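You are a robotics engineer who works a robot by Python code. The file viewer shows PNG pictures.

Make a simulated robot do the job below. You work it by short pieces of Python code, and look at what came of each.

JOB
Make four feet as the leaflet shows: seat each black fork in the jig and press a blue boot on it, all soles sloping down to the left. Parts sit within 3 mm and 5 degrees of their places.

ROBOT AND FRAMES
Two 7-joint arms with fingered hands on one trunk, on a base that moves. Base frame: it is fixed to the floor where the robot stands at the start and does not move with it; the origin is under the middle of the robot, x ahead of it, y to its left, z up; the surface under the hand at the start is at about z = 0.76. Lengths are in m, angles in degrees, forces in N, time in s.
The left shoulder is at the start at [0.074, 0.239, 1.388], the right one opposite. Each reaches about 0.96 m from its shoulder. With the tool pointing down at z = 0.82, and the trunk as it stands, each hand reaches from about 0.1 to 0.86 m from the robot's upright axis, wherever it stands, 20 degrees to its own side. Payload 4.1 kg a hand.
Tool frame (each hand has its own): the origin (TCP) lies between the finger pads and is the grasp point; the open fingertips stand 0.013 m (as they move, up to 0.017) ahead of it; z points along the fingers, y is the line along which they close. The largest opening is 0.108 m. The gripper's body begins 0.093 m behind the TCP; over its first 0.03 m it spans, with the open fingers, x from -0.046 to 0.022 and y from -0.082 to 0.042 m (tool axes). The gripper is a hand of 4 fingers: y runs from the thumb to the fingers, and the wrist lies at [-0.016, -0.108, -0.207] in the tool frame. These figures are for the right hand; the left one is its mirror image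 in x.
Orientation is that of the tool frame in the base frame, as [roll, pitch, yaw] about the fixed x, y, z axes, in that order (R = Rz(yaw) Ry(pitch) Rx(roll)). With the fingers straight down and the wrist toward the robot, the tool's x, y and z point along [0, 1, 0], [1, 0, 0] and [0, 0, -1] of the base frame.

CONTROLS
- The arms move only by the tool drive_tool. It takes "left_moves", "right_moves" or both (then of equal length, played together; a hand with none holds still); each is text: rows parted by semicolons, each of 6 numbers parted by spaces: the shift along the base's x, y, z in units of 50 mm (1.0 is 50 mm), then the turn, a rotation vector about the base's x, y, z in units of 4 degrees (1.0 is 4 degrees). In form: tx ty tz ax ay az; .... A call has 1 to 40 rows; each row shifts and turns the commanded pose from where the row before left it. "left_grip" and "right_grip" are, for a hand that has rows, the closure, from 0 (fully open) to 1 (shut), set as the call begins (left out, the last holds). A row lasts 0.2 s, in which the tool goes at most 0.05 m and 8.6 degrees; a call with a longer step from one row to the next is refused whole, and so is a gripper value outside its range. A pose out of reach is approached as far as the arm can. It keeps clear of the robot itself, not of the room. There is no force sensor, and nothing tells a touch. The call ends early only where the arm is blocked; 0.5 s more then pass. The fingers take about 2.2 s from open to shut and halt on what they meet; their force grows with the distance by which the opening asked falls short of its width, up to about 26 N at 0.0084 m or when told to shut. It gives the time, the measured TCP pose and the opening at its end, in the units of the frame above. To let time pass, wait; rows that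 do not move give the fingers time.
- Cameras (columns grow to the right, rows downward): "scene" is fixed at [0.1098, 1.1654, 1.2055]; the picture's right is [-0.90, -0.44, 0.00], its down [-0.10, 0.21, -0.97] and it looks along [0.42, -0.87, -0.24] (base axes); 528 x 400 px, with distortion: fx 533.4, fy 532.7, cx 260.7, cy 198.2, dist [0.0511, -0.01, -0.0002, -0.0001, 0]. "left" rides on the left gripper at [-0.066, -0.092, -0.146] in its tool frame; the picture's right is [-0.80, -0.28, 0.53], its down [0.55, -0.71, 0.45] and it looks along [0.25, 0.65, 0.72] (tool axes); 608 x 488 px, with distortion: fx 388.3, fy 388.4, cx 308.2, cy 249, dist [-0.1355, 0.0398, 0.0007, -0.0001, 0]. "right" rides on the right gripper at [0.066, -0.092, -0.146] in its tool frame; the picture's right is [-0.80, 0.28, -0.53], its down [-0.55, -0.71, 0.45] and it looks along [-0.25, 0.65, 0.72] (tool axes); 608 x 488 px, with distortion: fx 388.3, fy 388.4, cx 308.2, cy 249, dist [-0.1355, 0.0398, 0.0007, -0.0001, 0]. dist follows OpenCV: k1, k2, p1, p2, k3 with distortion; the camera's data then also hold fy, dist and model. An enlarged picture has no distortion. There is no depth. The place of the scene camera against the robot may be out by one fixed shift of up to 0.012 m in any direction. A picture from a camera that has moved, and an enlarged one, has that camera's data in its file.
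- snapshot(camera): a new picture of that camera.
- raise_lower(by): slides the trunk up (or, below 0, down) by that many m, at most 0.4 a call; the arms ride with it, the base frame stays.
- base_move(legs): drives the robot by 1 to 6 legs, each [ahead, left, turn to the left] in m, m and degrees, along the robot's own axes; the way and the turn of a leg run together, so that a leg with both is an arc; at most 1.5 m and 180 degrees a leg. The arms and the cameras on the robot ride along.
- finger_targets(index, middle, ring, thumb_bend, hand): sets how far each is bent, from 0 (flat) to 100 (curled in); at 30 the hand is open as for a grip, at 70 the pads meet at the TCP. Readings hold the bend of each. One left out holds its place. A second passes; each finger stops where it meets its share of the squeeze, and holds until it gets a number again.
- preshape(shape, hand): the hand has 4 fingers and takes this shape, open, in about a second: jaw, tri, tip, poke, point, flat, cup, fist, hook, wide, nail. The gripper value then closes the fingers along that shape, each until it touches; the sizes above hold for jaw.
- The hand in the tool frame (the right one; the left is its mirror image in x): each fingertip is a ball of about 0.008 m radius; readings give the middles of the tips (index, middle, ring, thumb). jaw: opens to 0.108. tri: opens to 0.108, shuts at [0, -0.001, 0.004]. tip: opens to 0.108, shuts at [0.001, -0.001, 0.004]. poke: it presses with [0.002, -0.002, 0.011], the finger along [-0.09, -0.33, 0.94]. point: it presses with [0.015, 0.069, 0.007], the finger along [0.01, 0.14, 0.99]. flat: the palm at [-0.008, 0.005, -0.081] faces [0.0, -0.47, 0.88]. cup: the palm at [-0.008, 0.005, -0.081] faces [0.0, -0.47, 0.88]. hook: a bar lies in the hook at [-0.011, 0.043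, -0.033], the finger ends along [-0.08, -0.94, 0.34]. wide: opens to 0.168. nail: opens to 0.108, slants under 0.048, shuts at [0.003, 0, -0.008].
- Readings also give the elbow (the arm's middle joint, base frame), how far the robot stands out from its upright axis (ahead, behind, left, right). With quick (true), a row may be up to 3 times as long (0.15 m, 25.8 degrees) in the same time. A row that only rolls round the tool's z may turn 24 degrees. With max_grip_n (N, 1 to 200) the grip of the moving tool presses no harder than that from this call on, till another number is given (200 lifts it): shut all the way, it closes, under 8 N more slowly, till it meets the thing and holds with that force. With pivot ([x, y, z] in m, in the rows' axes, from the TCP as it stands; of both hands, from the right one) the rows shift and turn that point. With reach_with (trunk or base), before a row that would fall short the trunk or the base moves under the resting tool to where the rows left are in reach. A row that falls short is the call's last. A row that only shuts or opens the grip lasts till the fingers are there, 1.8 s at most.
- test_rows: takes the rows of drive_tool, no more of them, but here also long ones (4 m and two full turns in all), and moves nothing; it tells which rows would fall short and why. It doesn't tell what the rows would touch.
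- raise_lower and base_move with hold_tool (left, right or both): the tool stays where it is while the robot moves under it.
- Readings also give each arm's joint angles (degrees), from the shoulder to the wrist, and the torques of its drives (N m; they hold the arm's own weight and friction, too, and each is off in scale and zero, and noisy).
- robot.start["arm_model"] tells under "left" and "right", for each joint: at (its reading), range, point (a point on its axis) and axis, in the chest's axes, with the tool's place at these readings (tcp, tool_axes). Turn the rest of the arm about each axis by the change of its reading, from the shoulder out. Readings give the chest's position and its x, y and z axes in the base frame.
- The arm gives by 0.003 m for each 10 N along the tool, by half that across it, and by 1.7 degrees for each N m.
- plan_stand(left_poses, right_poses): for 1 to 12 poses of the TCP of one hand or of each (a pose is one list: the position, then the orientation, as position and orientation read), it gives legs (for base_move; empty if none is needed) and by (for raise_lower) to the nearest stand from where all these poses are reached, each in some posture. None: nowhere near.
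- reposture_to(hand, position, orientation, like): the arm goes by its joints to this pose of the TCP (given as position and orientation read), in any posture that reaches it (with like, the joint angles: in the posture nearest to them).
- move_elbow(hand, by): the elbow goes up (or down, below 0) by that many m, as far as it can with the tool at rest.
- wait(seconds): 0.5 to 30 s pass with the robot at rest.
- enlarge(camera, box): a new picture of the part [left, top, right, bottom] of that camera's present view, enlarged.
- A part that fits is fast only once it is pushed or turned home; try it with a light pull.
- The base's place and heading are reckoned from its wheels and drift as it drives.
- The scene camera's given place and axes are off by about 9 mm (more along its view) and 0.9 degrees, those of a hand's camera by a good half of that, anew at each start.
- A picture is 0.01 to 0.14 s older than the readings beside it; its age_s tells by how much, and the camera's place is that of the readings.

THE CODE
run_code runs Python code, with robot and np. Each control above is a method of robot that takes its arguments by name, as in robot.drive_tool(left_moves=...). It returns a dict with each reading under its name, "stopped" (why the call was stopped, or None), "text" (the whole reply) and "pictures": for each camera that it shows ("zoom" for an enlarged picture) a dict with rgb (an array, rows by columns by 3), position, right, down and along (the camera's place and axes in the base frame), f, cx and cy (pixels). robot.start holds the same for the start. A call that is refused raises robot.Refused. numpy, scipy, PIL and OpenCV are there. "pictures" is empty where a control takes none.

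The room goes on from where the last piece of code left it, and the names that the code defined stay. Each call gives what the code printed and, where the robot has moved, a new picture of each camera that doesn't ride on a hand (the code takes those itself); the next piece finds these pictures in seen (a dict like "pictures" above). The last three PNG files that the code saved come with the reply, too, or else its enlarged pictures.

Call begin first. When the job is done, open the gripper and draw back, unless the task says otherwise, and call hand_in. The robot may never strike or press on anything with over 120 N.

Request:
begin()

```text
The code runs in /workdir/runs/start0.
t: 0.0
left_position: [0.5619, 0.3727, 1.0523]
left_orientation: [-179.8, -0.1, 90.0]
left_width: 0.1077
left_shape: jaw
left_bend: [30.0, 30.0, 30.0, 30.0]
left_fingertips: [[-0.009, 0.0611, 0.0037], [0.01, 0.0601, 0.0038], [0.028, 0.0616, -0.0005], [0.0065, -0.0615, 0.0021]]
left_joint angles: [9.5, 42.8, -10.0, 124.6, 29.5, -85.0, 32.0]
left_joint torques: [11.99, 13.02, 10.27, 5.79, -1.28, 0.62, 0.04]
left_elbow: [0.1581, 0.4928, 1.1101]
right_position: [0.6274, -0.2718, 1.0365]
right_orientation: [-179.9, 0.0, 90.0]
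right_width: 0.1074
right_shape: jaw
right_bend: [30.0, 30.0, 30.0, 30.0]
right_fingertips: [[0.0095, 0.0611, 0.0044], [-0.0098, 0.0623, 0.0042], [-0.0284, 0.0623, 0.0], [-0.0076, -0.0606, 0.0022]]
right_joint angles: [31.2, 51.8, -26.0, 103.7, -140.5, 74.7, -142.6]
right_joint torques: [23.08, 11.13, 11.43, 2.85, 0.57, -0.75, 0.12]
right_elbow: [0.2721, -0.5136, 1.2029]
trunk travel left (down, up): [-0.894, 0.046]
robot x, y, heading: [-0.0034, 0.0004, 0.3]
stands out: [0.71, 0.289, 0.576, 0.598]
chest position: [0.0044, -0.0002, 1.3871]
chest axes: [[1.0, 0.0, -0.0034], [0.0, 1.0, -0.0001], [0.0034, 0.0001, 1.0]]
at 0 s; pictures: scene
```

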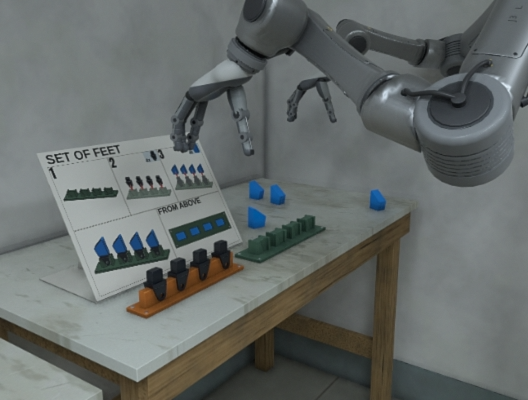

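```python
from PIL import Image
def save(p,name):
    Image.fromarray(np.asarray(p['rgb']).astype(np.uint8)).save(name)
r=robot.enlarge(camera='scene',box=[30,130,250,310]); save(r['pictures']['zoom'],'a.png')
print(r['text'])
r=robot.snapshot(camera='left'); save(r['pictures']['left'],'b.png'); print({k:v for k,v in r['pictures']['left'].items() if k!='rgb'})
r=robot.snapshot(camera='right'); save(r['pictures']['right'],'c.png'); print({k:v for k,v in r['pictures']['right'].items() if k!='rgb'})
print(robot.start['arm_model'])
print(robot.start.keys())
```

```text
2.22 times; it has an f, cx and cy of its own
{'position': array([0.4709, 0.3059, 1.199 ]), 'right': array([-0.2832, -0.7981, -0.5318]), 'down': array([-0.7068,  0.5485, -0.4468]), 'along': array([ 0.6483,  0.2493, -0.7194]), 'f': 388.3, 'cx': 308.2, 'cy': 249.0, 'fy': 388.4, 'dist': array([-1.355e-01,  3.980e-02,  7.000e-04, -1.000e-04,  0.000e+00]), 'model': 'radial', 'age_s': 0.049}
{'position': array([ 0.5353, -0.205 ,  1.1838]), 'right': array([ 0.2831, -0.7979,  0.5323]), 'down': array([-0.7064, -0.5488, -0.447 ]), 'along': array([ 0.6487, -0.2495, -0.719 ]), 'f': 388.3, 'cx': 308.2, 'cy': 249.0, 'fy': 388.4, 'dist': array([-1.355e-01,  3.980e-02,  7.000e-04, -1.000e-04,  0.000e+00]), 'model': 'radial', 'age_s': 0.022}
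{'left': {'at': [9.47, 42.85, -9.96, 124.56, 29.51, -85.01, 31.99], 'range': [[-66.0, 170.0], [-23.0, 147.0], [-147.0, 147.0], [2.0, 144.0], [-164.0, 164.0], [-115.0, 115.0], [-172.0, 172.0]], 'point': [[0.0653, 0.1656, 0.0005], [0.0689, 0.2391, 0.0008], [0.0862, 0.3168, -0.082], [0.1576, 0.4926, -0.2739], [0.2557, 0.4513, -0.245], [0.4458, 0.3881, -0.1247], [0.4792, 0.3881, -0.1684]], 'axis': [[0.001, -0.9553, -0.2956], [0.9859, -0.0486, 0.1604], [-0.1506, -0.6765, 0.7209], [-0.0981, -0.7154, -0.6918], [-0.7247, 0.5278, -0.443], [-0.4213, -0.8481, -0.3213], [-0.6063, -0.0001, 0.7952]], 'slides': [False, False, False, False, False, False, False], 'tcp': [0.5552, 0.3719, -0.331], 'tool_axes': [[0.0, 1.0, 0.0001], [1.0, 0.0, 0.0056], [0.0056, 0.0001, -1.0]]}, 'right': {'at': [31.23, 51.81, -25.96, 103.72, -140.49, 74.66, -142.63], 'range': [[-66.0, 170.0], [-23.0, 147.0], [-147.0, 147.0], [2.0, 144.0], [-164.0, 164.0], [-115.0, 115.0], [-172.0, 172.0]], 'point': [[0.0653, -0.1658, 0.0005], [0.0766, -0.2384, 0.0036], [0.1258, -0.3246, -0.0542], [0.2689, -0.5126, -0.1847], [0.3701, -0.4707, -0.1722], [0.5115, -0.2875, -0.1391], [0.5449, -0.2875, -0.1829]], 'axis': [[-0.001, -0.9554, 0.2955], [-0.8534, -0.1532, -0.4982], [0.4283, -0.7507, -0.503], [0.1066, -0.5108, 0.8531], [0.7701, 0.5851, 0.2541], [-0.4824, 0.7948, -0.3682], [0.6063, -0.0004, -0.7952]], 'slides': [False, False, False, False, False, False, False], 'tcp': [0.6209, -0.2714, -0.3455], 'tool_axes': [[0.0004, 1.0, -0.0002], [1.0, -0.0004, 0.0057], [0.0057, -0.0002, -1.0]]}}
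dict_keys(['stopped', 'text', 't', 'left_position', 'left_orientation', 'left_width', 'left_shape', 'left_bend', 'left_fingertips', 'left_joint angles', 'left_joint torques', 'left_elbow', 'right_position', 'right_orientation', 'right_width', 'right_shape', 'right_bend', 'right_fingertips', 'right_joint angles', 'right_joint torques', 'right_elbow', 'trunk travel left (down, up)', 'robot x, y, heading', 'stands out', 'chest position', 'chest axes', 'pictures', 'arm_model'])
at 0 s; pictures: a.png, b.png, c.png
```

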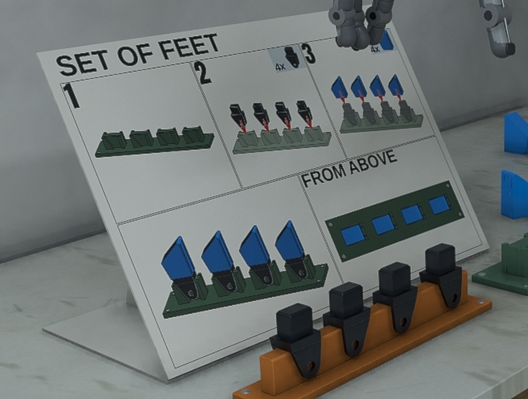

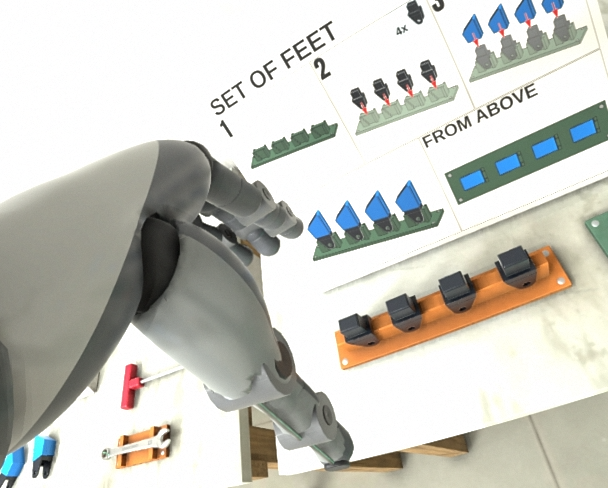

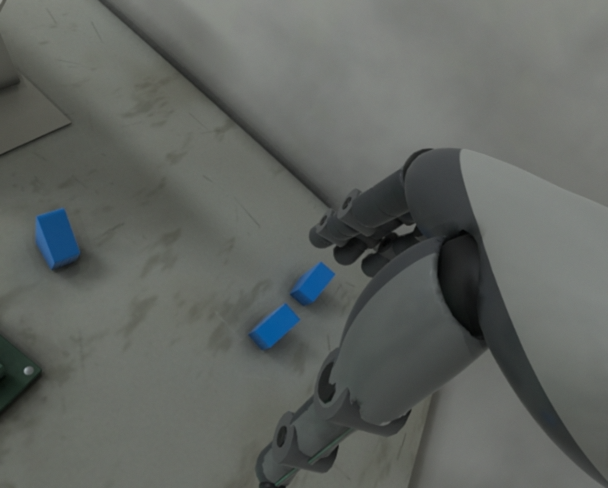

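```python
r=robot.enlarge(camera='left',box=[300,160,460,280]); save(r['pictures']['zoom'],'a.png')
r=robot.enlarge(camera='left',box=[430,80,608,220]); save(r['pictures']['zoom'],'b.png')
r=robot.enlarge(camera='left',box=[340,0,608,150]); save(r['pictures']['zoom'],'c.png')
print({k:(v if k!='rgb' else v.shape) for k,v in r['pictures']['zoom'].items()})
```

```text
{'position': array([0.4709, 0.3059, 1.199 ]), 'right': array([-0.2832, -0.7981, -0.5318]), 'down': array([-0.7068,  0.5485, -0.4468]), 'along': array([ 0.6483,  0.2493, -0.7194]), 'f': 775.4, 'cx': -64.2, 'cy': 564.6, 'age_s': 0.049, 'rgb': (486, 608, 3)}
at 0 s; pictures: a.png, b.png, c.png
```

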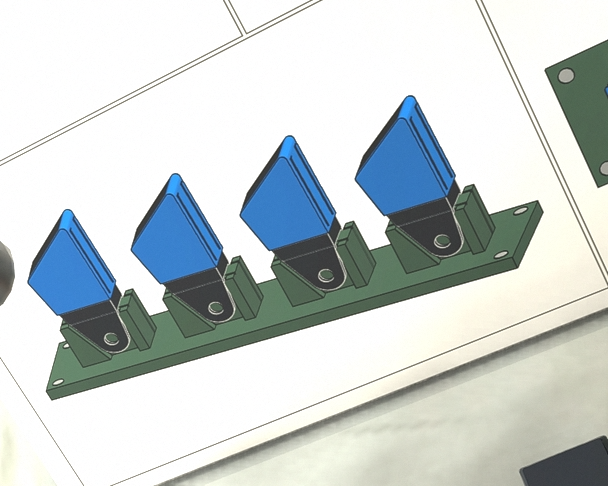

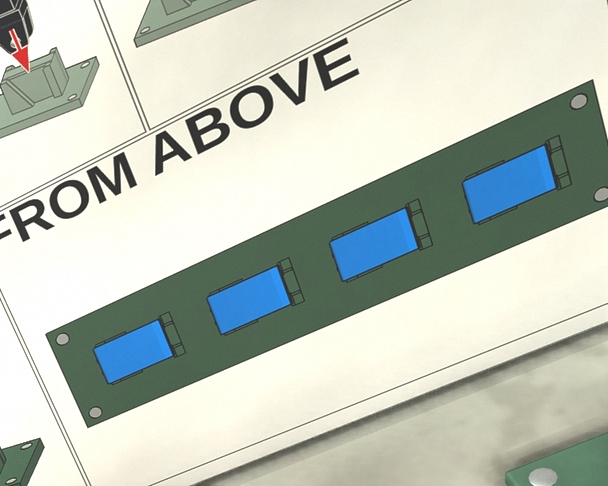

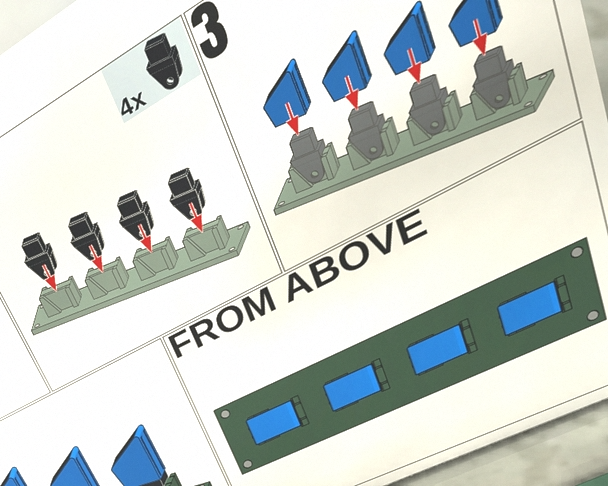

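```python
r=robot.enlarge(camera='scene',box=[225,170,345,270]); save(r['pictures']['zoom'],'a.png')
r=robot.enlarge(camera='scene',box=[120,230,250,325]); save(r['pictures']['zoom'],'b.png')
r=robot.enlarge(camera='left',box=[420,220,590,350]); save(r['pictures']['zoom'],'c.png')
```

```text
at 0 s; pictures: a.png, b.png, c.png
```

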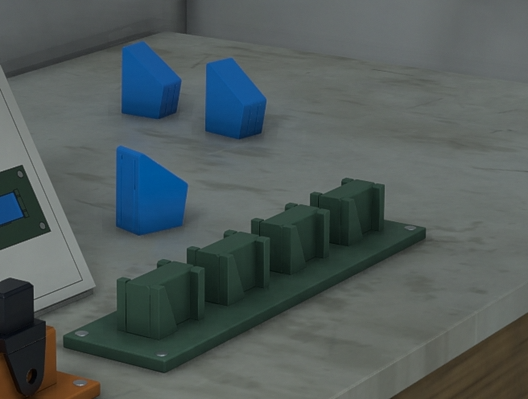

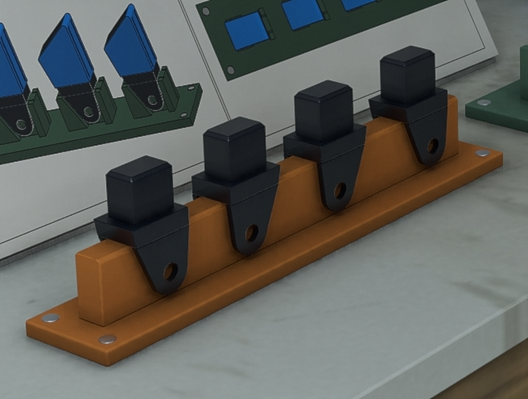

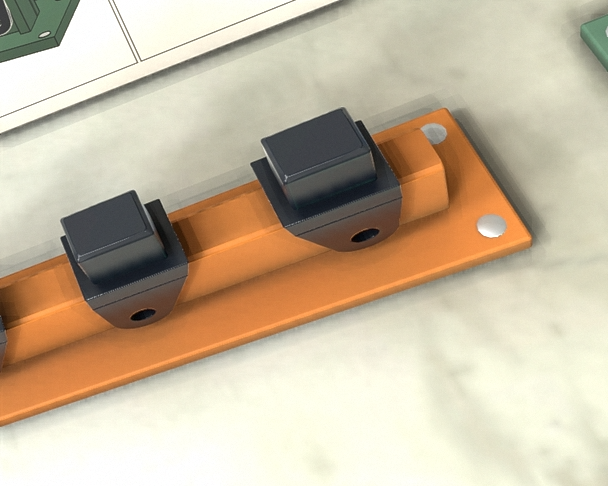

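```python
import time, cv2
from scipy.spatial.transform import Rotation as Rot
np.set_printoptions(precision=4,suppress=True)
def Kd(p):
    K=np.array([[p['f'],0,p['cx']],[0,p.get('fy',p['f']),p['cy']],[0,0,1.]])
    d=np.array(p['dist'],float) if 'dist' in p and p['dist'] is not None else np.zeros(5)
    return K,d
def camR(p): return np.array([p['right'],p['down'],p['along']]).T
def ray(p,uv):
    K,d=Kd(p)
    n=cv2.undistortPointsIter(np.array(uv,float).reshape(-1,1,2),K,d,None,None,(cv2.TERM_CRITERIA_COUNT,50,0)).reshape(-1,2)
    v=np.c_[n,np.ones(len(n))]@camR(p).T
    return v/np.linalg.norm(v,axis=1)[:,None]
def onz(p,uv,z):
    v=ray(p,uv); o=np.array(p['position'])
    return o+v*((z-o[2])/v[:,2])[:,None]
def proj(p,P):
    K,d=Kd(p); P=np.array(P,float).reshape(-1,3)
    c=(P-np.array(p['position']))@camR(p)
    return cv2.projectPoints(c,np.zeros(3),np.zeros(3),K,d)[0].reshape(-1,2)
def tri(obs):
    A=np.zeros((3,3));b=np.zeros(3)
    for p,uv in obs:
        v=ray(p,uv)[0];M=np.eye(3)-np.outer(v,v);A+=M;b+=M@np.array(p['position'])
    X=np.linalg.solve(A,b)
    return X,[np.round(proj(p,X)[0]-np.array(uv),1) for p,uv in obs]
S0=robot.snapshot(camera='scene')['pictures']['scene']
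L0=robot.snapshot(camera='left')['pictures']['left']
R0=robot.snapshot(camera='right')['pictures']['right']
print('rack',onz(L0,[[341,368],[572,283],[549,249]],0.768))
print('rack s',onz(S0,[[146,315],[243,266],[127,306]],0.768))
print('jig s',onz(S0,[[263,261],[325,228],[236,254]],0.768))
print('boots s',onz(S0,[[256,226],[256,198],[278,203],[378,209]],0.76))
print('boots r',onz(R0,[[58,250],[272,335],[312,292]],0.76))
print('table',onz(S0,[[136,372],[412,202],[264,178],[0,305]],0.76))
print('leaflet',onz(S0,[[97,302],[243,243]],0.76))
print(tri([(L0,[514,259]),(S0,[221,243])]),tri([(L0,[353,322]),(S0,[154,271])]))
r=robot.enlarge(camera='scene',box=[345,170,415,230]); save(r['pictures']['zoom'],'a.png')
r=robot.enlarge(camera='right',box=[0,180,130,290]); save(r['pictures']['zoom'],'b.png')
r=robot.enlarge(camera='right',box=[230,250,360,360]); save(r['pictures']['zoom'],'c.png')
```

```text
rack [[0.6639 0.4734 0.768 ]
 [0.613  0.2016 0.768 ]
 [0.6582 0.1959 0.768 ]]
rack s [[0.6865 0.4528 0.768 ]
 [0.6422 0.1596 0.768 ]
 [0.7422 0.4377 0.768 ]]
jig s [[ 0.6153  0.1109  0.768 ]
 [ 0.5726 -0.2014  0.768 ]
 [ 0.6946  0.0961  0.768 ]]
boots s [[ 0.7668 -0.158   0.76  ]
 [ 0.9179 -0.4629  0.76  ]
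 [ 0.8194 -0.4317  0.76  ]
 [ 0.497  -0.5009  0.76  ]]
boots r [[ 0.7131 -0.0904  0.76  ]
 [ 0.7619 -0.3499  0.76  ]
 [ 0.8535 -0.3816  0.76  ]]
table [[ 0.5924  0.5988  0.76  ]
 [ 0.4164 -0.6426  0.76  ]
 [ 1.0428 -0.7897  0.76  ]
 [ 0.976   0.5231  0.76  ]]
leaflet [[ 0.8181  0.435   0.76  ]
 [ 0.7291 -0.0057  0.76  ]]
(array([0.64  , 0.2477, 0.8475]), [array([-6.2, -3.9]), array([2.9, 1. ])]) (array([0.6814, 0.419 , 0.8371]), [array([-6.1, -4.9]), array([4. , 2.4])])
at 0 s; pictures: a.png, b.png, c.png
```

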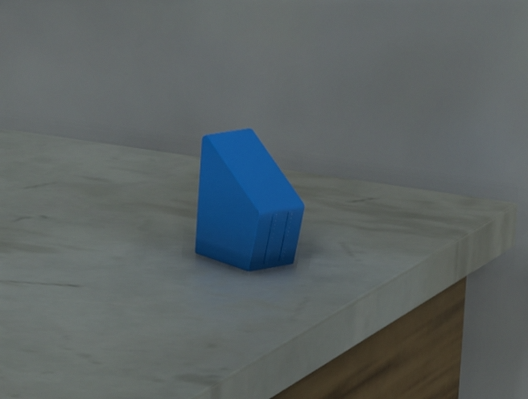

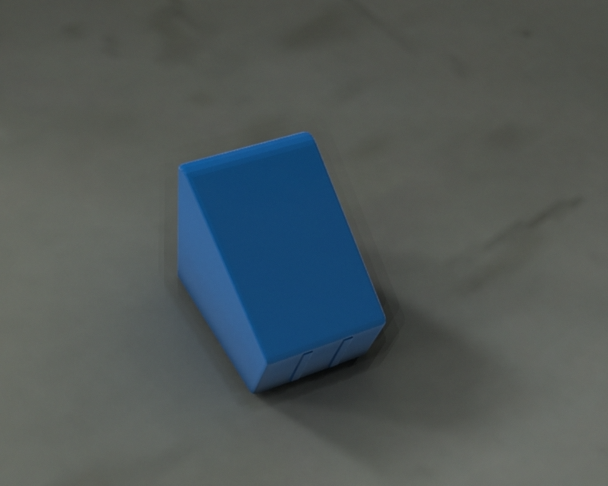

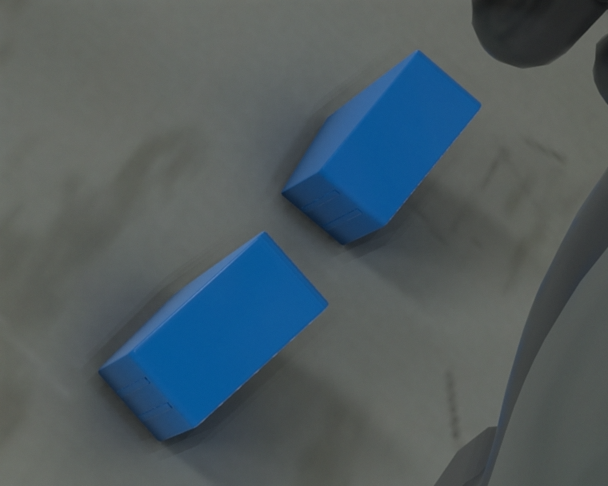

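```python
import pickle
ST={'r':robot.start}
def upd(r):
    if 'left_position' in r: ST['r']=r
    return r
def pose(h):
    r=ST['r']; return np.array(r[h+'_position'],float),Rot.from_euler('xyz',r[h+'_orientation'],degrees=True).as_matrix()
RD=np.array([[0,1,0],[1,0,0],[0,0,-1.]]).T
def Rz(a): return Rot.from_euler('z',a,degrees=True).as_matrix()
def Ry(a): return Rot.from_euler('y',a,degrees=True).as_matrix()
def Rx(a): return Rot.from_euler('x',a,degrees=True).as_matrix()
def mkrows(dp,rv,step=0.025,rstep=5,n=None):
    dp=np.array(dp,float);rv=np.array(rv,float)
    if n is None: n=int(max(1,np.ceil(np.linalg.norm(dp)/step),np.ceil(np.linalg.norm(rv)/rstep)))
    return [np.r_[dp/n/0.05,rv/n/4.]]*n
def txt(rows): return '; '.join(' '.join('%.5f'%x for x in r) for r in rows)
def rowsto(h,p,R=None,step=0.025,rstep=5):
    p0,R0_=pose(h)
    rv=np.zeros(3) if R is None else Rot.from_matrix(R@R0_.T).as_rotvec(degrees=True)
    return mkrows(np.array(p)-p0,rv,step,rstep)
def drive(h,rows,grip=None,**kw):
    for i in range(0,len(rows),40):
        a={h+'_moves':txt(rows[i:i+40])}
        if grip is not None: a[h+'_grip']=grip
        r=upd(robot.drive_tool(**a,**kw))
        if r['stopped']:
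            print('STOPPED',r['stopped'],r['text'][:400]); break
    return r
def show(h):
    r=ST['r'];print(h,'t',r['t'],'p',r[h+'_position'],'o',r[h+'_orientation'],'w',r[h+'_width'],'q',r[h+'_joint angles'])
def move(h,p,R=None,step=0.025,rstep=5,grip=None,v=True,**kw):
    r=drive(h,rowsto(h,p,R,step,rstep),grip,**kw)
    if v: show(h)
    return r
def test(h,p,R=None):
    r=robot.test_rows(**{h+'_moves':txt(rowsto(h,p,R,0.04,8)[:40])}); print(r['text'][:600]); return r
DB=[]
def snap(c,name=None):
    r=robot.snapshot(camera=c); p=r['pictures'][c]; p['cam']=c
    if c!='scene': p['tp'],p['tR']=pose(c)
    p['id']=len(DB); DB.append(p)
    if name: save(p,name)
    return p
def zoom(c,box,name=None):
    r=robot.enlarge(camera=c,box=[int(round(b)) for b in box]); p=r['pictures']['zoom']; p['cam']=c
    if c!='scene': p['tp'],p['tR']=pose(c)
    p['id']=len(DB); DB.append(p)
    if name: save(p,name)
    return p
r=test('right',[0.495,-0.09,0.95],RD)
r=move('right',[0.495,-0.09,0.95],RD)
print(r['text'])
p=snap('right','a.png')
print(robot.snapshot(camera='right').keys())
```

```text
every row is in reach
right fingertips at the last pose, as now bent (base frame): [[0.555, -0.08, 0.947], [0.556, -0.099, 0.947], [0.556, -0.117, 0.951], [0.433, -0.096, 0.949]]
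right t 3.1 p [0.4954, -0.0893, 0.9498] o [-179.9, 0.1, 90.0] w 0.1074 q [32.9, 37.3, -51.2, 119.8, -164.0, 89.2, -113.7]
t: 3.1
left_position: [0.5627, 0.3733, 1.0519]
left_orientation: [-179.8, -0.1, 90.0]
left_width: 0.1077
left_shape: jaw
left_bend: [30.0, 30.0, 30.0, 30.0]
left_fingertips: [[-0.009, 0.0611, 0.0037], [0.01, 0.0601, 0.0038], [0.028, 0.0616, -0.0005], [0.0065, -0.0615, 0.0021]]
left_joint angles: [9.5, 42.9, -10.0, 124.5, 29.6, -85.0, 32.0]
left_joint torques: [11.54, 13.13, 10.41, 5.71, -1.28, 0.6, 0.11]
left_elbow: [0.1613, 0.4923, 1.1135]
right_position: [0.4954, -0.0893, 0.9498]
right_orientation: [-179.9, 0.1, 90.0]
right_width: 0.1074
right_shape: jaw
right_bend: [30.0, 30.0, 30.0, 30.0]
right_fingertips: [[0.0095, 0.0611, 0.0044], [-0.0098, 0.0623, 0.0042], [-0.0284, 0.0623, 0.0], [-0.0076, -0.0606, 0.0022]]
right_joint angles: [32.9, 37.3, -51.2, 119.8, -164.0, 89.2, -113.7]
right_joint torques: [19.8, 5.4, 9.65, 3.96, 0.18, -0.43, 0.15]
right_elbow: [0.2995, -0.4302, 1.1374]
right joints allow a turn about the tool's z of: [40.0, -60.0]
trunk travel left (down, up): [-0.894, 0.046]
robot x, y, heading: [-0.0034, 0.0004, 0.3]
stands out: [0.644, 0.289, 0.577, 0.508]
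chest position: [0.005, 0.0014, 1.3882]
chest axes: [[1.0, 0.0, -0.0032], [0.0, 1.0, -0.0007], [0.0032, 0.0007, 1.0]]
dict_keys(['stopped', 'text', 'taken', 'pictures'])
at 3 s; pictures: scene, a.png
```

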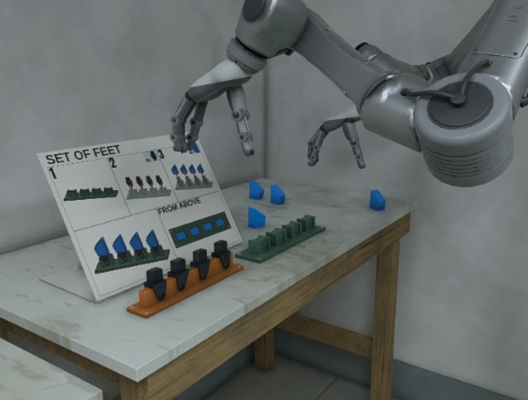

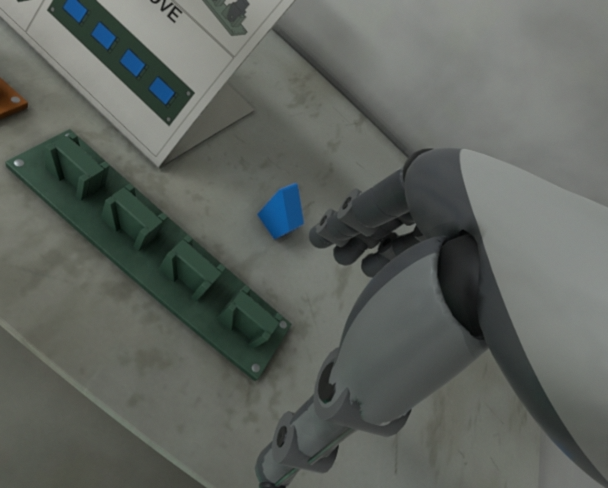

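```python
def savez(p,name,gain=1.0,gamma=1.0,scale=1):
    a=np.asarray(p['rgb']).astype(float)/255
    a=np.clip((a*gain)**gamma,0,1)
    im=Image.fromarray((a*255).astype(np.uint8))
    if scale!=1: im=im.resize((int(im.width*scale),int(im.height*scale)),Image.BICUBIC)
    im.save(name)
z=zoom('right',[0,120,175,260]); savez(z,'a.png',2.0,0.9,1.5)
z=zoom('right',[140,230,320,385]); savez(z,'b.png',2.0,0.9,1.5)
z=zoom('scene',[236,215,300,265]); savez(z,'c.png',1.6,0.9,1.5)
```

```text
at 3 s; pictures: a.png, b.png, c.png
```

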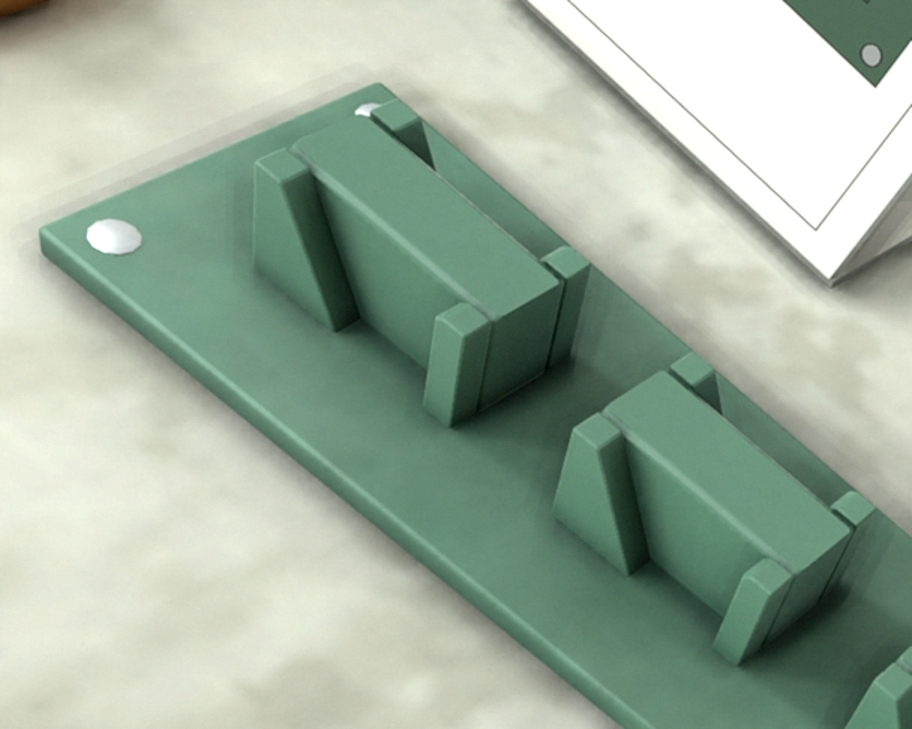

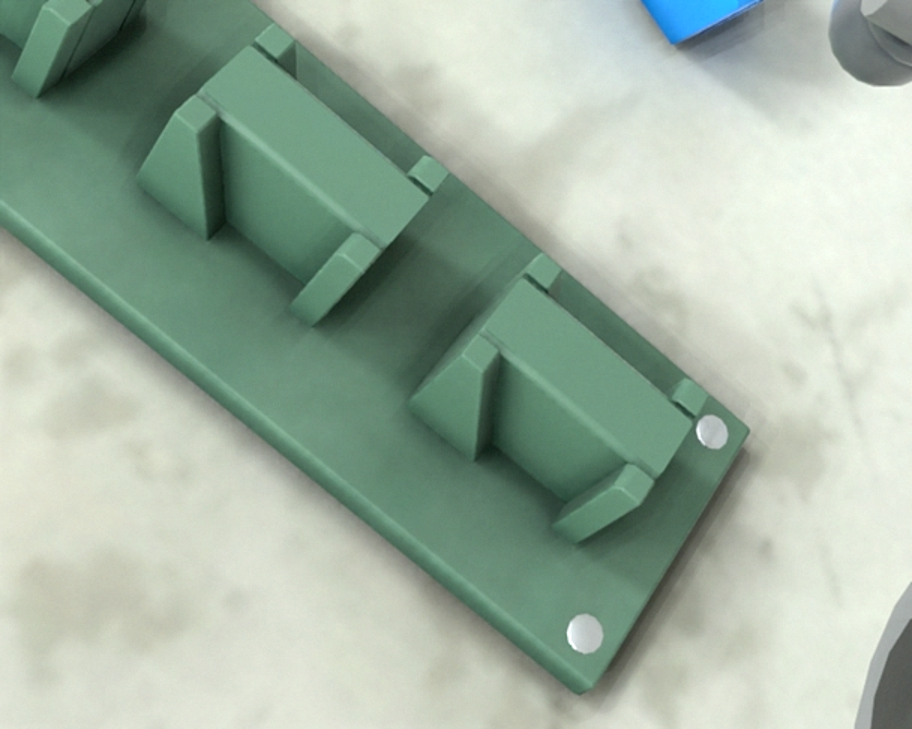

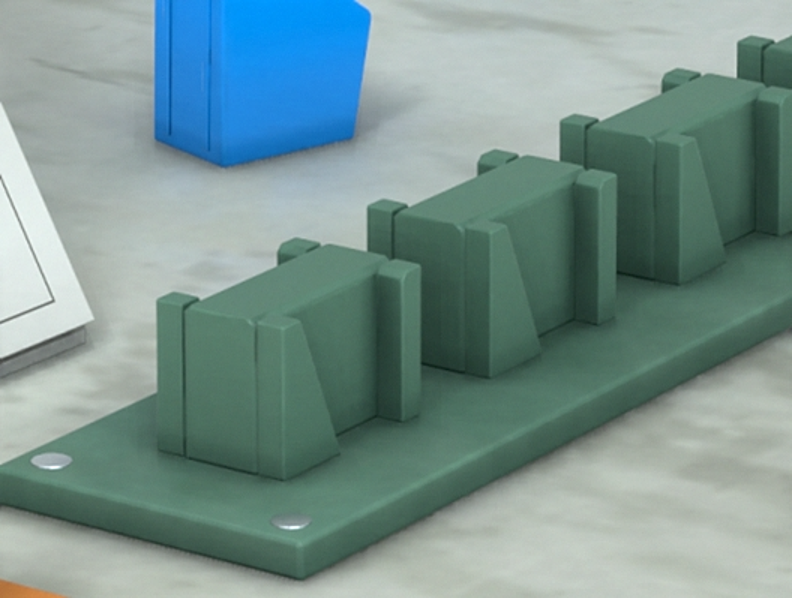

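```python
from scipy.optimize import least_squares
AM=robot.start['arm_model']
def fk(h,q,r=None):
    r=r or ST['r']; m=AM[h]
    T=np.eye(4); el=None
    for i in range(7):
        a=np.array(m['axis'][i]);a=a/np.linalg.norm(a);pt=np.array(m['point'][i])
        Ri=Rot.from_rotvec(a*np.radians(q[i]-m['at'][i])).as_matrix()
        Ti=np.eye(4);Ti[:3,:3]=Ri;Ti[:3,3]=pt-Ri@pt
        if i==3: el=T[:3,:3]@pt+T[:3,3]
        T=T@Ti
    p=T[:3,:3]@np.array(m['tcp'])+T[:3,3]; R=T[:3,:3]@np.array(m['tool_axes']).T
    C=np.array(r['chest axes']).T; c=np.array(r['chest position'])
    return C@p+c,C@R,C@el+c
def ik(h,p,R,q0,w=0.002):
    rg=np.array(AM[h]['range']);mid=rg.mean(1);half=(rg[:,1]-rg[:,0])/2
    def f(q):
        pp,RR,_=fk(h,q)
        return np.r_[(pp-p)*100,Rot.from_matrix(RR@R.T).as_rotvec()*20,w*50*((q-mid)/half)**3]
    s=least_squares(f,np.clip(q0,rg[:,0]+1,rg[:,1]-1),bounds=(rg[:,0],rg[:,1]))
    return np.round(s.x,0),round(float(np.linalg.norm(s.fun[:6])),3)
print(fk('right',ST['r']['right_joint angles']))
for nm,p,yaw in [('b1',[0.71,-0.09,0.79],95),('b2',[0.76,-0.35,0.79],90),('b3',[0.85,-0.38,0.79],90),('b4',[0.48,-0.45,0.79],90),('j1',[0.62,0.08,0.85],-8),('j4',[0.58,-0.13,0.85],-8),('r1',[0.68,0.42,0.83],-10)]:
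    print(nm,ik('right',np.array(p),Rz(yaw)@RD,[33,37,-51,110,-150,80,-114]),ik('right',np.array(p),Rz(yaw)@RD,[33,37,-30,110,30,-80,30]))
for nm,p,yaw in [('j1',[0.62,0.08,0.85],-8),('j4',[0.58,-0.13,0.85],-8),('r1',[0.68,0.42,0.83],-10)]:
    print(nm,ik('left',np.array(p),Rz(yaw)@RD,ST['r']['left_joint angles']))
pA=DB[0]
print(onz(pA,[[18.5,163],[72,139],[283,324],[255,368],[15,100]],0.768))
print(onz(L0,[[344,361],[562,281],[546,256],[597,251]],0.768))
```

```text
(array([ 0.4927, -0.0882,  0.9534]), array([[ 0.0003,  1.    ,  0.0014],
       [ 1.    , -0.0003,  0.0003],
       [ 0.0003,  0.0014, -1.    ]]), array([ 0.2986, -0.4289,  1.1393]))
b1 (array([  66.,    4., -142.,    7., -164.,  -55., -108.]), 3.117) (array([ 56.,   8., -46.,  21.,  91., -59., -94.]), 2.345)
b2 (array([  62.,   22., -137.,    7., -164.,  -57., -120.]), 7.462) (array([  52.,   26.,  -38.,   21.,   91.,  -61., -106.]), 6.688)
b3 (array([  64.,   22., -138.,    7., -164.,  -48., -121.]), 13.44) (array([  54.,   26.,  -41.,   21.,   91.,  -51., -105.]), 12.623)
b4 (array([  64.,   50., -138.,   54., -160.,  -51., -145.]), 0.0) (array([ 17.,  53., -33.,  72.,  98., -69., -96.]), 0.0)
j1 (array([  77.,    5., -107.,   60., -133.,   57.,  -74.]), 0.0) (array([ 46.,   7., -78.,  71.,   8., -74.,  93.]), 0.0)
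j4 (array([  68.,   36., -103.,   92., -152.,   60.,  -70.]), 0.001) (array([ 21.,  25., -54.,  96.,  -3., -73.,  71.]), 0.0)
r1 (array([  67.,  -23.,  -63.,   19., -164.,   39.,  -95.]), 14.408) (array([  70.,  -23., -118.,   30.,   43.,  -38.,  121.]), 13.894)
j1 (array([ 32.,  26., -63.,  89.,   7., -62.,  65.]), 0.0)
j4 (array([ 45.,   5., -81.,  74.,   7., -69.,  85.]), 0.0)
r1 (array([ 26.,  45., -42.,  72.,  43., -35.,  18.]), 0.0)
[[ 0.59    0.1421  0.768 ]
 [ 0.6442  0.1286  0.768 ]
 [ 0.5965 -0.1434  0.768 ]
 [ 0.541  -0.1334  0.768 ]
 [ 0.6449  0.193   0.768 ]]
[[0.6701 0.4664 0.768 ]
 [0.6203 0.208  0.768 ]
 [0.6531 0.2033 0.768 ]
 [0.628  0.1606 0.768 ]]
at 3 s; pictures: none, as the robot has not moved
```

```python
SC={'J0':np.array([0.590,0.1421,0.768]),'J1':np.array([0.6442,0.1286,0.768]),'J2':np.array([0.5965,-0.1434,0.768]),'J3':np.array([0.541,-0.1334,0.768]),
    'K0':np.array([0.6701,0.4664,0.768]),'K1':np.array([0.6203,0.208,0.768]),'K2':np.array([0.6531,0.2033,0.768]),'K3':np.array([0.704,0.460,0.768])}
def find_screw(z,uv,rad_px,tol):
    a=np.asarray(z['rgb']).astype(np.float32)
    hsv=cv2.cvtColor(a.astype(np.uint8),cv2.COLOR_RGB2HSV)
    mn=a.min(2); s=cv2.GaussianBlur(hsv[...,1].astype(np.float32),(0,0),1.0)
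    best=None
    b=cv2.GaussianBlur(mn,(0,0),1.0)
    for img,ths,sg in ((b,np.arange(50,240,8),1),):
        for th in ths:
            m=((img*sg)>th*sg).astype(np.uint8)
            cs,_=cv2.findContours(m,cv2.RETR_LIST,cv2.CHAIN_APPROX_NONE)
            for c in cs:
                if len(c)<15: continue
                A=cv2.contourArea(c)
                if A<0.25*np.pi*rad_px**2 or A>1.8*np.pi*rad_px**2: continue
                (x,y),(d1,d2),ang=cv2.fitEllipse(c)
                if np.hypot(x-uv[0],y-uv[1])>tol: continue
                if not 0.7<max(d1,d2)/2/rad_px<1.4: continue
                pts=c.reshape(-1,2)-[x,y]; t=np.radians(ang)
                u=(pts[:,0]*np.cos(t)+pts[:,1]*np.sin(t))/(d1/2); v=(-pts[:,0]*np.sin(t)+pts[:,1]*np.cos(t))/(d2/2)
                e=np.std(np.hypot(u,v))
                gx=cv2.Sobel(b,cv2.CV_32F,1,0) if best is None else gx; gy=cv2.Sobel(b,cv2.CV_32F,0,1) if best is None else gy
                cc=c.reshape(-1,2); g=np.median(np.hypot(gx[cc[:,1],cc[:,0]],gy[cc[:,1],cc[:,0]]))
                sc=g/(1+ (e/0.03)**2)
                if best is None or sc>best[0]: best=(sc,x,y,d1,d2,ang,e)
    return best
OBS=[]
def hand_mask(c,uv):
    u,v=uv
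    if c=='left': u=616-u
    poly=np.array([[608,195],[470,140],[405,145],[340,190],[300,235],[345,300],[310,370],[245,460],[250,488],[608,488]],np.float32)
    return cv2.pointPolygonTest(poly,(float(u),float(v)),True)>-4
def collect(c,name=None,names=None,tolmm=14,cor=None,maxe=0.05):
    p=snap(c); tiles=[]
    for k,X in SC.items():
        if names and k not in names: continue
        pc=cor(p) if cor else p
        if (X-pc['position'])@pc['along']<0.05: continue
        cc=(X-pc['position'])@camR(pc)
        if np.hypot(cc[0],cc[1])/cc[2]>1.15: continue
        uv=proj(pc,X)[0]
        if not(8<uv[0]<600 and 8<uv[1]<480) or hand_mask(c,uv): continue
        x0=np.clip(uv[0]-50,0,608-101);y0=np.clip(uv[1]-40,0,488-81)
        z=zoom(c,[x0,y0,x0+101,y0+81]); zc=cor(z) if cor else z
        uvz=proj(zc,X)[0]; d=cc[2]
        b=find_screw(z,uvz,0.0036*z['f']/d,tolmm*1e-3*z['f']/d)
        im=np.ascontiguousarray(z['rgb']).copy()
        if b and b[6]<maxe:
            OBS.append(dict(k=k,z=z,uv=np.array(b[1:3]),view=p['id'],cam=c))
            cv2.ellipse(im,((b[1],b[2]),(b[3],b[4]),b[5]),(255,0,0),1)
            cx,cy=b[1:3]
        else: cx,cy=uvz
        t=cv2.getRectSubPix(im,(150,150),(float(cx),float(cy)))
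        cv2.putText(t,k+(' %.3f'%b[6] if b else ' -'),(2,12),0,0.45,(255,0,255),1); tiles.append(t)
    while len(tiles)<8: tiles.append(np.zeros((150,150,3),np.uint8))
    return p,np.hstack(tiles)
t0=time.time()
p,t1=collect('right');p,t2=collect('left')
Image.fromarray(np.vstack([t1,t2])).save('a.png'); print(time.time()-t0)
```

```text
6.756539821624756
at 3 s; pictures: a.png
```

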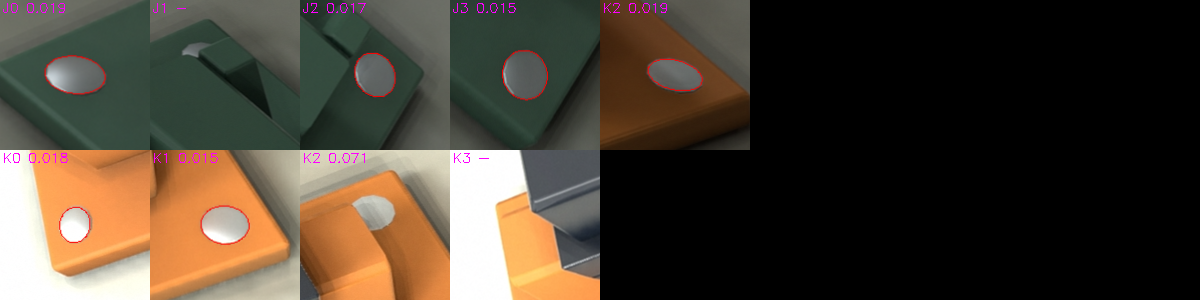

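```python
for dz in (0.12,0.2,0.28):
  print('dz',dz)
  for nm,p,yaw in [('b1',[0.70,-0.09,0.79],95),('b2',[0.76,-0.35,0.79],90),('b3',[0.85,-0.38,0.79],90),('b4',[0.48,-0.45,0.79],90),('j1',[0.62,0.10,0.85],-11),('j4',[0.57,-0.11,0.85],-11)]:
    print(nm,ik('right',np.array(p)+[0,0,dz],Rz(yaw)@RD,[33,37,-30,110,30,-80,30]))
  for nm,p,yaw in [('j1',[0.62,0.10,0.83],-11),('j4',[0.57,-0.11,0.83],-11),('r1',[0.68,0.42,0.83],-11)]:
    print('L',nm,ik('left',np.array(p)+[0,0,dz],Rz(yaw)@RD,ST['r']['left_joint angles']))
```

```text
dz 0.12
b1 (array([ 56.,  24., -52.,  55.,  93., -67., -70.]), 0.0)
b2 (array([  60.,   29.,  -36.,   21.,   91.,  -76., -101.]), 3.109)
b3 (array([  61.,   30.,  -39.,   21.,   91.,  -64., -102.]), 9.07)
b4 (array([ 16.,  67., -31.,  91., 105., -69., -83.]), 0.0)
j1 (array([ 67.,  13., -89.,  88.,  30., -85., 109.]), 0.0)
j4 (array([ 47.,  41., -79., 116.,  16., -88., 100.]), 0.0)
L j1 (array([ 43.,  39., -69., 106.,  18., -68.,  70.]), 0.0)
L j4 (array([ 56.,  16., -84.,  96.,  18., -79.,  89.]), 0.0)
L r1 (array([ 32.,  60., -49.,  90.,  48., -41.,  30.]), 0.0)
dz 0.2
b1 (array([ 59.,  31., -55.,  68.,  96., -68., -60.]), 0.0)
b2 (array([ 65.,  32., -34.,  21.,  91., -84., -98.]), 1.415)
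b3 (array([ 67.,  32., -38.,  21.,  91., -72., -99.]), 7.432)
b4 (array([ 17.,  74., -27.,  99., 110., -71., -78.]), 0.0)
j1 (array([ 82.,  18., -95.,  97.,  44., -84., 117.]), 0.0)
j4 (array([ 65.,  48., -88., 126.,  29., -88., 110.]), 0.0)
L j1 (array([ 55.,  46., -76., 115.,  27., -71.,  78.]), 0.0)
L j4 (array([ 72.,  21., -90., 106.,  31., -80.,  99.]), 0.0)
L r1 (array([ 38.,  69., -52.,  98.,  54., -45.,  34.]), 0.0)
dz 0.28
b1 (array([ 65.,  37., -56.,  75., 101., -70., -53.]), 0.0)
b2 (array([ 71.,  34., -33.,  21.,  91., -92., -94.]), 0.25)
b3 (array([ 72.,  34., -37.,  21.,  91., -79., -96.]), 6.342)
b4 (array([ 18.,  81., -23., 104., 116., -74., -73.]), 0.0)
j1 (array([ 95.,  22., -97., 103.,  56., -82., 120.]), 0.0)
j4 (array([ 80.,  53., -93., 132.,  42., -86., 115.]), 0.001)
L j1 (array([ 68.,  52., -80., 121.,  38., -72.,  82.]), 0.0)
L j4 (array([ 86.,  25., -92., 112.,  43., -79., 104.]), 0.0)
L r1 (array([ 46.,  76., -54., 103.,  62., -49.,  35.]), 0.0)
at 3 s; pictures: none, as the robot has not moved
```

```python
move('right',[0.55,-0.27,1.05],RD)
q,e=ik('right',np.array([0.55,-0.27,1.05]),RD,[20,45,-15,120,30,-80,30]);print(q,e)
try:
    r=upd(robot.reposture_to(hand='right',position=[0.55,-0.27,1.05],orientation=[180,0,90],like=[float(x) for x in q]))
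    print(r['stopped']); show('right')
except robot.Refused as ex: print('refused',ex)
```

```text
STOPPED stopped in row 8 (right hand): the arm was blocked; the commanded pose is now the measured one t: 5.2
left_position: [0.5626, 0.3728, 1.052]
left_orientation: [-179.8, -0.1, 90.0]
left_width: 0.1077
left_shape: jaw
left_bend: [30.0, 30.0, 30.0, 30.0]
left_fingertips: [[-0.009, 0.0611, 0.0037], [0.01, 0.0601, 0.0038], [0.028, 0.0616, -0.0005], [0.0065, -0.0615, 0.0021]]
left_joint angles: [9.5, 42.9, -10.0, 124.5, 29.5, -85.0, 32.0]
left_joint torques: [12.25, 12.95, 10.15, 5.55, -1.2, 0.62,
right t 5.2 p [0.5319, -0.2126, 1.0229] o [-179.9, 0.0, 90.0] w 0.1074 q [33.7, 56.9, -40.9, 121.7, -145.7, 79.4, -120.5]
[ 39.  70. -65. 131.  25. -69.  81.] 0.0
stopped (right hand): the arm was blocked; the commanded pose is now the measured one
right t 7.6 p [0.5022, -0.1233, 1.0124] o [-171.4, -24.3, 86.5] w 0.1074 q [32.2, 55.9, -44.7, 119.1, -134.4, 61.2, -108.6]
at 8 s; pictures: scene
```

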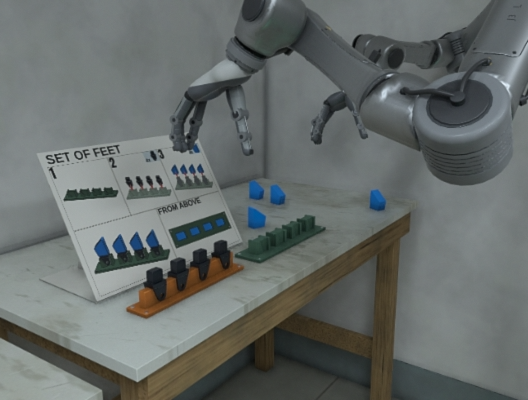

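```python
print(r['text'])
z=zoom('scene',[300,0,528,172]); savez(z,'a.png',1.5,0.9,1.7)
p=snap('right'); savez(p,'b.png',1.5,0.9)
p=snap('scene'); savez(p,'c.png',1.5,0.9,1.7)
print(fk('right',[33.7, 56.9, -40.9, 121.7, -145.7, 79.4, -120.5]))
```

```text
t: 7.6
left_position: [0.5637, 0.374, 1.0521]
left_orientation: [-179.7, -0.1, 90.1]
left_width: 0.1077
left_shape: jaw
left_bend: [30.0, 30.0, 30.0, 30.0]
left_fingertips: [[-0.009, 0.0611, 0.0037], [0.01, 0.0601, 0.0038], [0.028, 0.0616, -0.0005], [0.0065, -0.0615, 0.0021]]
left_joint angles: [9.5, 42.9, -10.0, 124.4, 29.6, -85.0, 31.9]
left_joint torques: [11.38, 13.55, 10.76, 5.97, -1.35, 0.53, 0.14]
left_elbow: [0.1614, 0.4915, 1.1135]
right_position: [0.5022, -0.1233, 1.0124]
right_orientation: [-171.4, -24.3, 86.5]
right_width: 0.1074
right_shape: jaw
right_bend: [30.0, 30.0, 30.0, 30.0]
right_fingertips: [[0.0095, 0.0611, 0.0044], [-0.0098, 0.0623, 0.0042], [-0.0284, 0.0623, 0.0], [-0.0076, -0.0606, 0.0022]]
right_joint angles: [32.2, 55.9, -44.7, 119.1, -134.4, 61.2, -108.6]
right_joint torques: [18.76, 9.8, 11.21, 2.93, 0.68, -0.71, 0.11]
right_elbow: [0.2675, -0.5258, 1.2157]
trunk travel left (down, up): [-0.895, 0.045]
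robot x, y, heading: [0.0022, -0.003, 0.1]
stands out: [0.645, 0.289, 0.576, 0.604]
chest position: [0.0063, 0.0002, 1.3888]
chest axes: [[1.0, 0.0021, -0.0042], [-0.0021, 1.0, 0.0001], [0.0042, 0.0, 1.0]]
stopped (right hand): the arm was blocked; the commanded pose is now the measured one
(array([ 0.5314, -0.2113,  1.025 ]), array([[-0.003 ,  1.    , -0.    ],
       [ 1.    ,  0.003 , -0.0001],
       [-0.    , -0.    , -1.    ]]), array([ 0.2752, -0.5278,  1.2279]))
at 8 s; pictures: a.png, b.png, c.png
```

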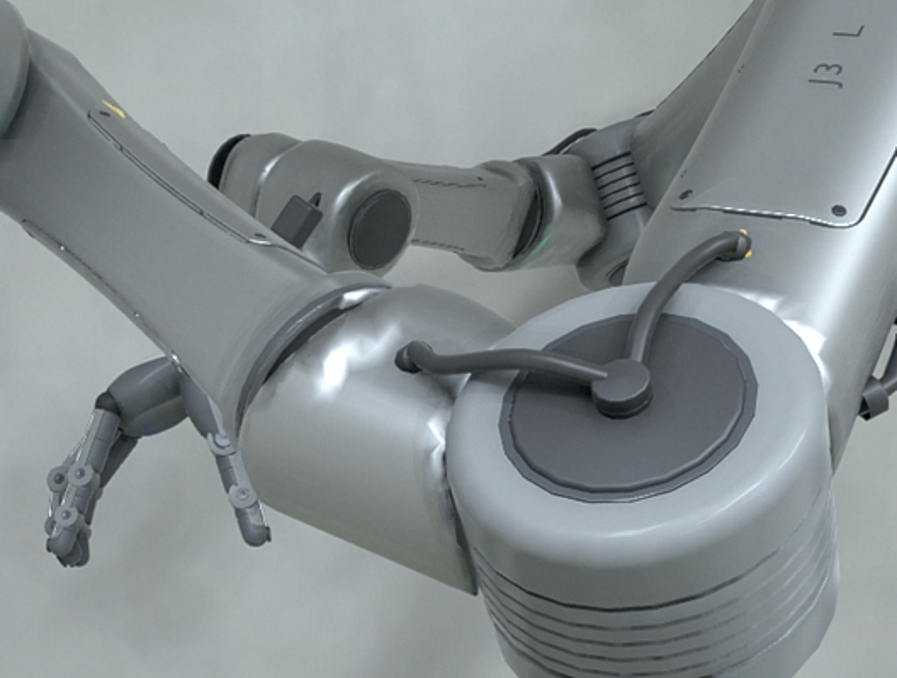

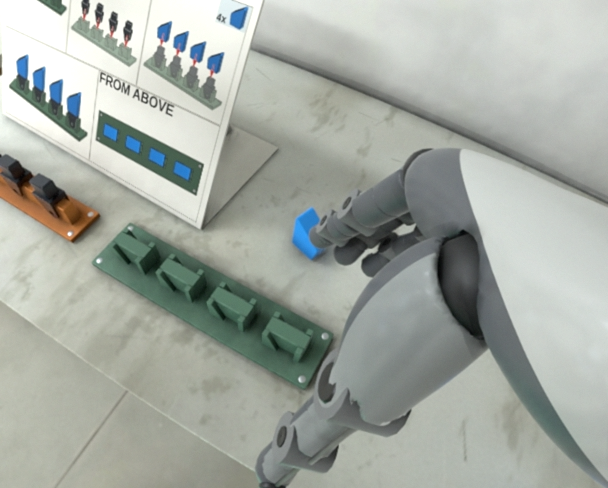

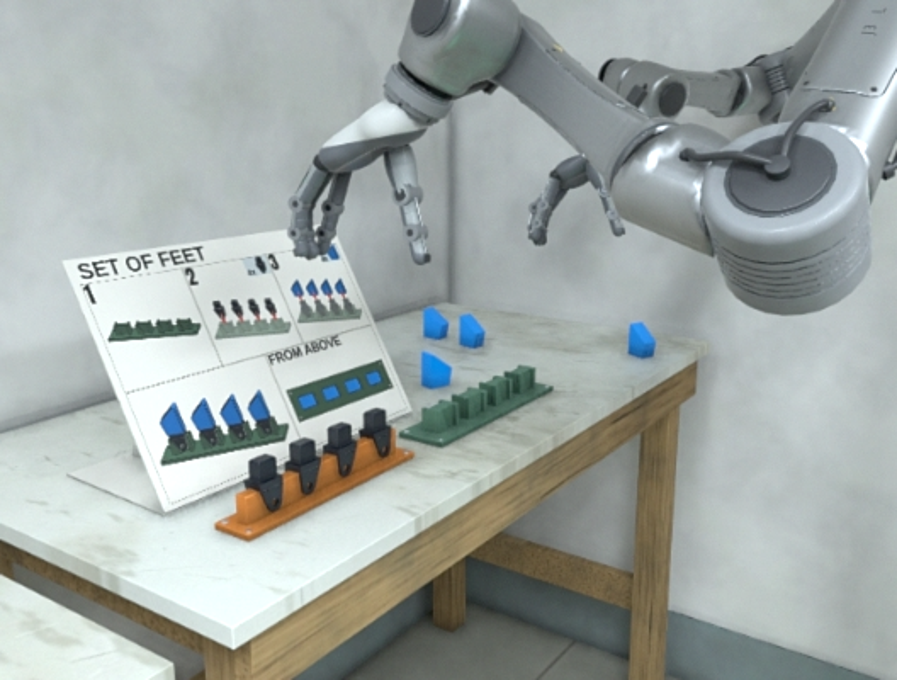

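```python
r=upd(robot.move_elbow(hand='right',by=-0.08)); print(r['stopped'],r['right_elbow'],r['stands out'],r['robot x, y, heading']); show('right')
z=zoom('scene',[260,300,460,400]); savez(z,'a.png',1.2,0.9,1.5); print({k:(v if k!='rgb' else v.shape) for k,v in z.items()})
print(onz(S0,np.array([[467,605],[640,672]])/1.7,0.0))
print(onz(S0,np.array([[467,605],[640,672]])/1.7,0.0))
```

```text
None [0.2248, -0.4855, 1.1312] [0.644, 0.289, 0.576, 0.571] [-0.0002, 0.0019, 0.3]
right t 8.7 p [0.5002, -0.1219, 1.0131] o [-171.4, -24.3, 86.6] w 0.1074 q [19.8, 44.5, -26.9, 118.8, -136.5, 71.8, -123.4]
{'position': array([0.1098, 1.1654, 1.2055]), 'right': array([-0.8998, -0.4364,  0.    ]), 'down': array([-0.104 ,  0.2145, -0.9712]), 'along': array([ 0.4238, -0.8738, -0.2384]), 'f': 1419.5, 'cx': 1.8, 'cy': -138.2, 'age_s': 0.05, 'rgb': (399, 528, 3), 'cam': 'scene', 'id': 18}
[[ 0.959  -0.7232  0.    ]
 [ 0.4991 -0.6368  0.    ]]
[[ 0.959  -0.7232  0.    ]
 [ 0.4991 -0.6368  0.    ]]
at 9 s; pictures: scene, a.png
```

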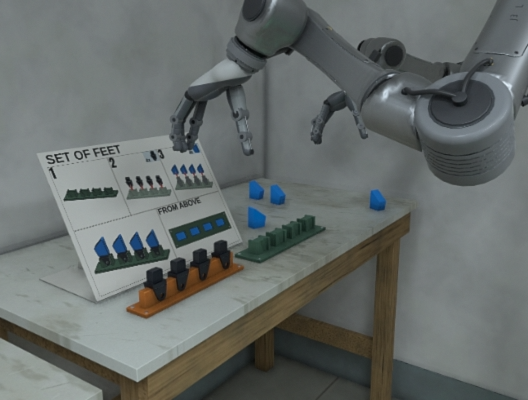

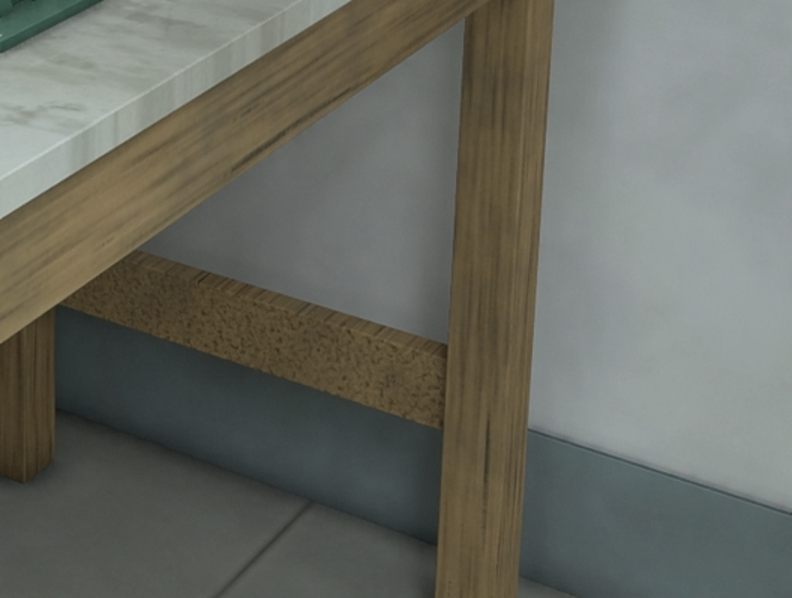

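```python
def walld(p): return (p[1]+0.61+0.188*(p[0]-0.275))/np.hypot(1,0.188)
test('left',[0.50,0.37,1.05],Rz(70)@RD)
r=move('left',[0.50,0.37,1.05],Rz(70)@RD); print(r['left_elbow'],r['stands out'])
p=snap('left'); savez(p,'a.png',0.9,1.3)
print(onz(p,[[300,480],[600,480],[600,250],[300,250],[450,400]],0))
```

```text
every row is in reach
left fingertips at the last pose, as now bent (base frame): [[0.529, 0.421, 1.047], [0.511, 0.428, 1.047], [0.494, 0.435, 1.051], [0.472, 0.312, 1.049]]
left t 12.7 p [0.4995, 0.3674, 1.0509] o [179.8, 0.0, 160.2] w 0.1077 q [15.5, 1.2, 0.5, 118.0, -37.9, -115.2, 52.0]
[0.2015, 0.2428, 1.0243] [0.586, 0.289, 0.449, 0.572]
[[-0.0752  0.757   0.    ]
 [ 0.5594  0.203   0.    ]
 [ 1.0667  0.531   0.    ]
 [ 0.4801  1.4531  0.    ]
 [ 0.4543  0.5851  0.    ]]
at 13 s; pictures: scene, a.png
```

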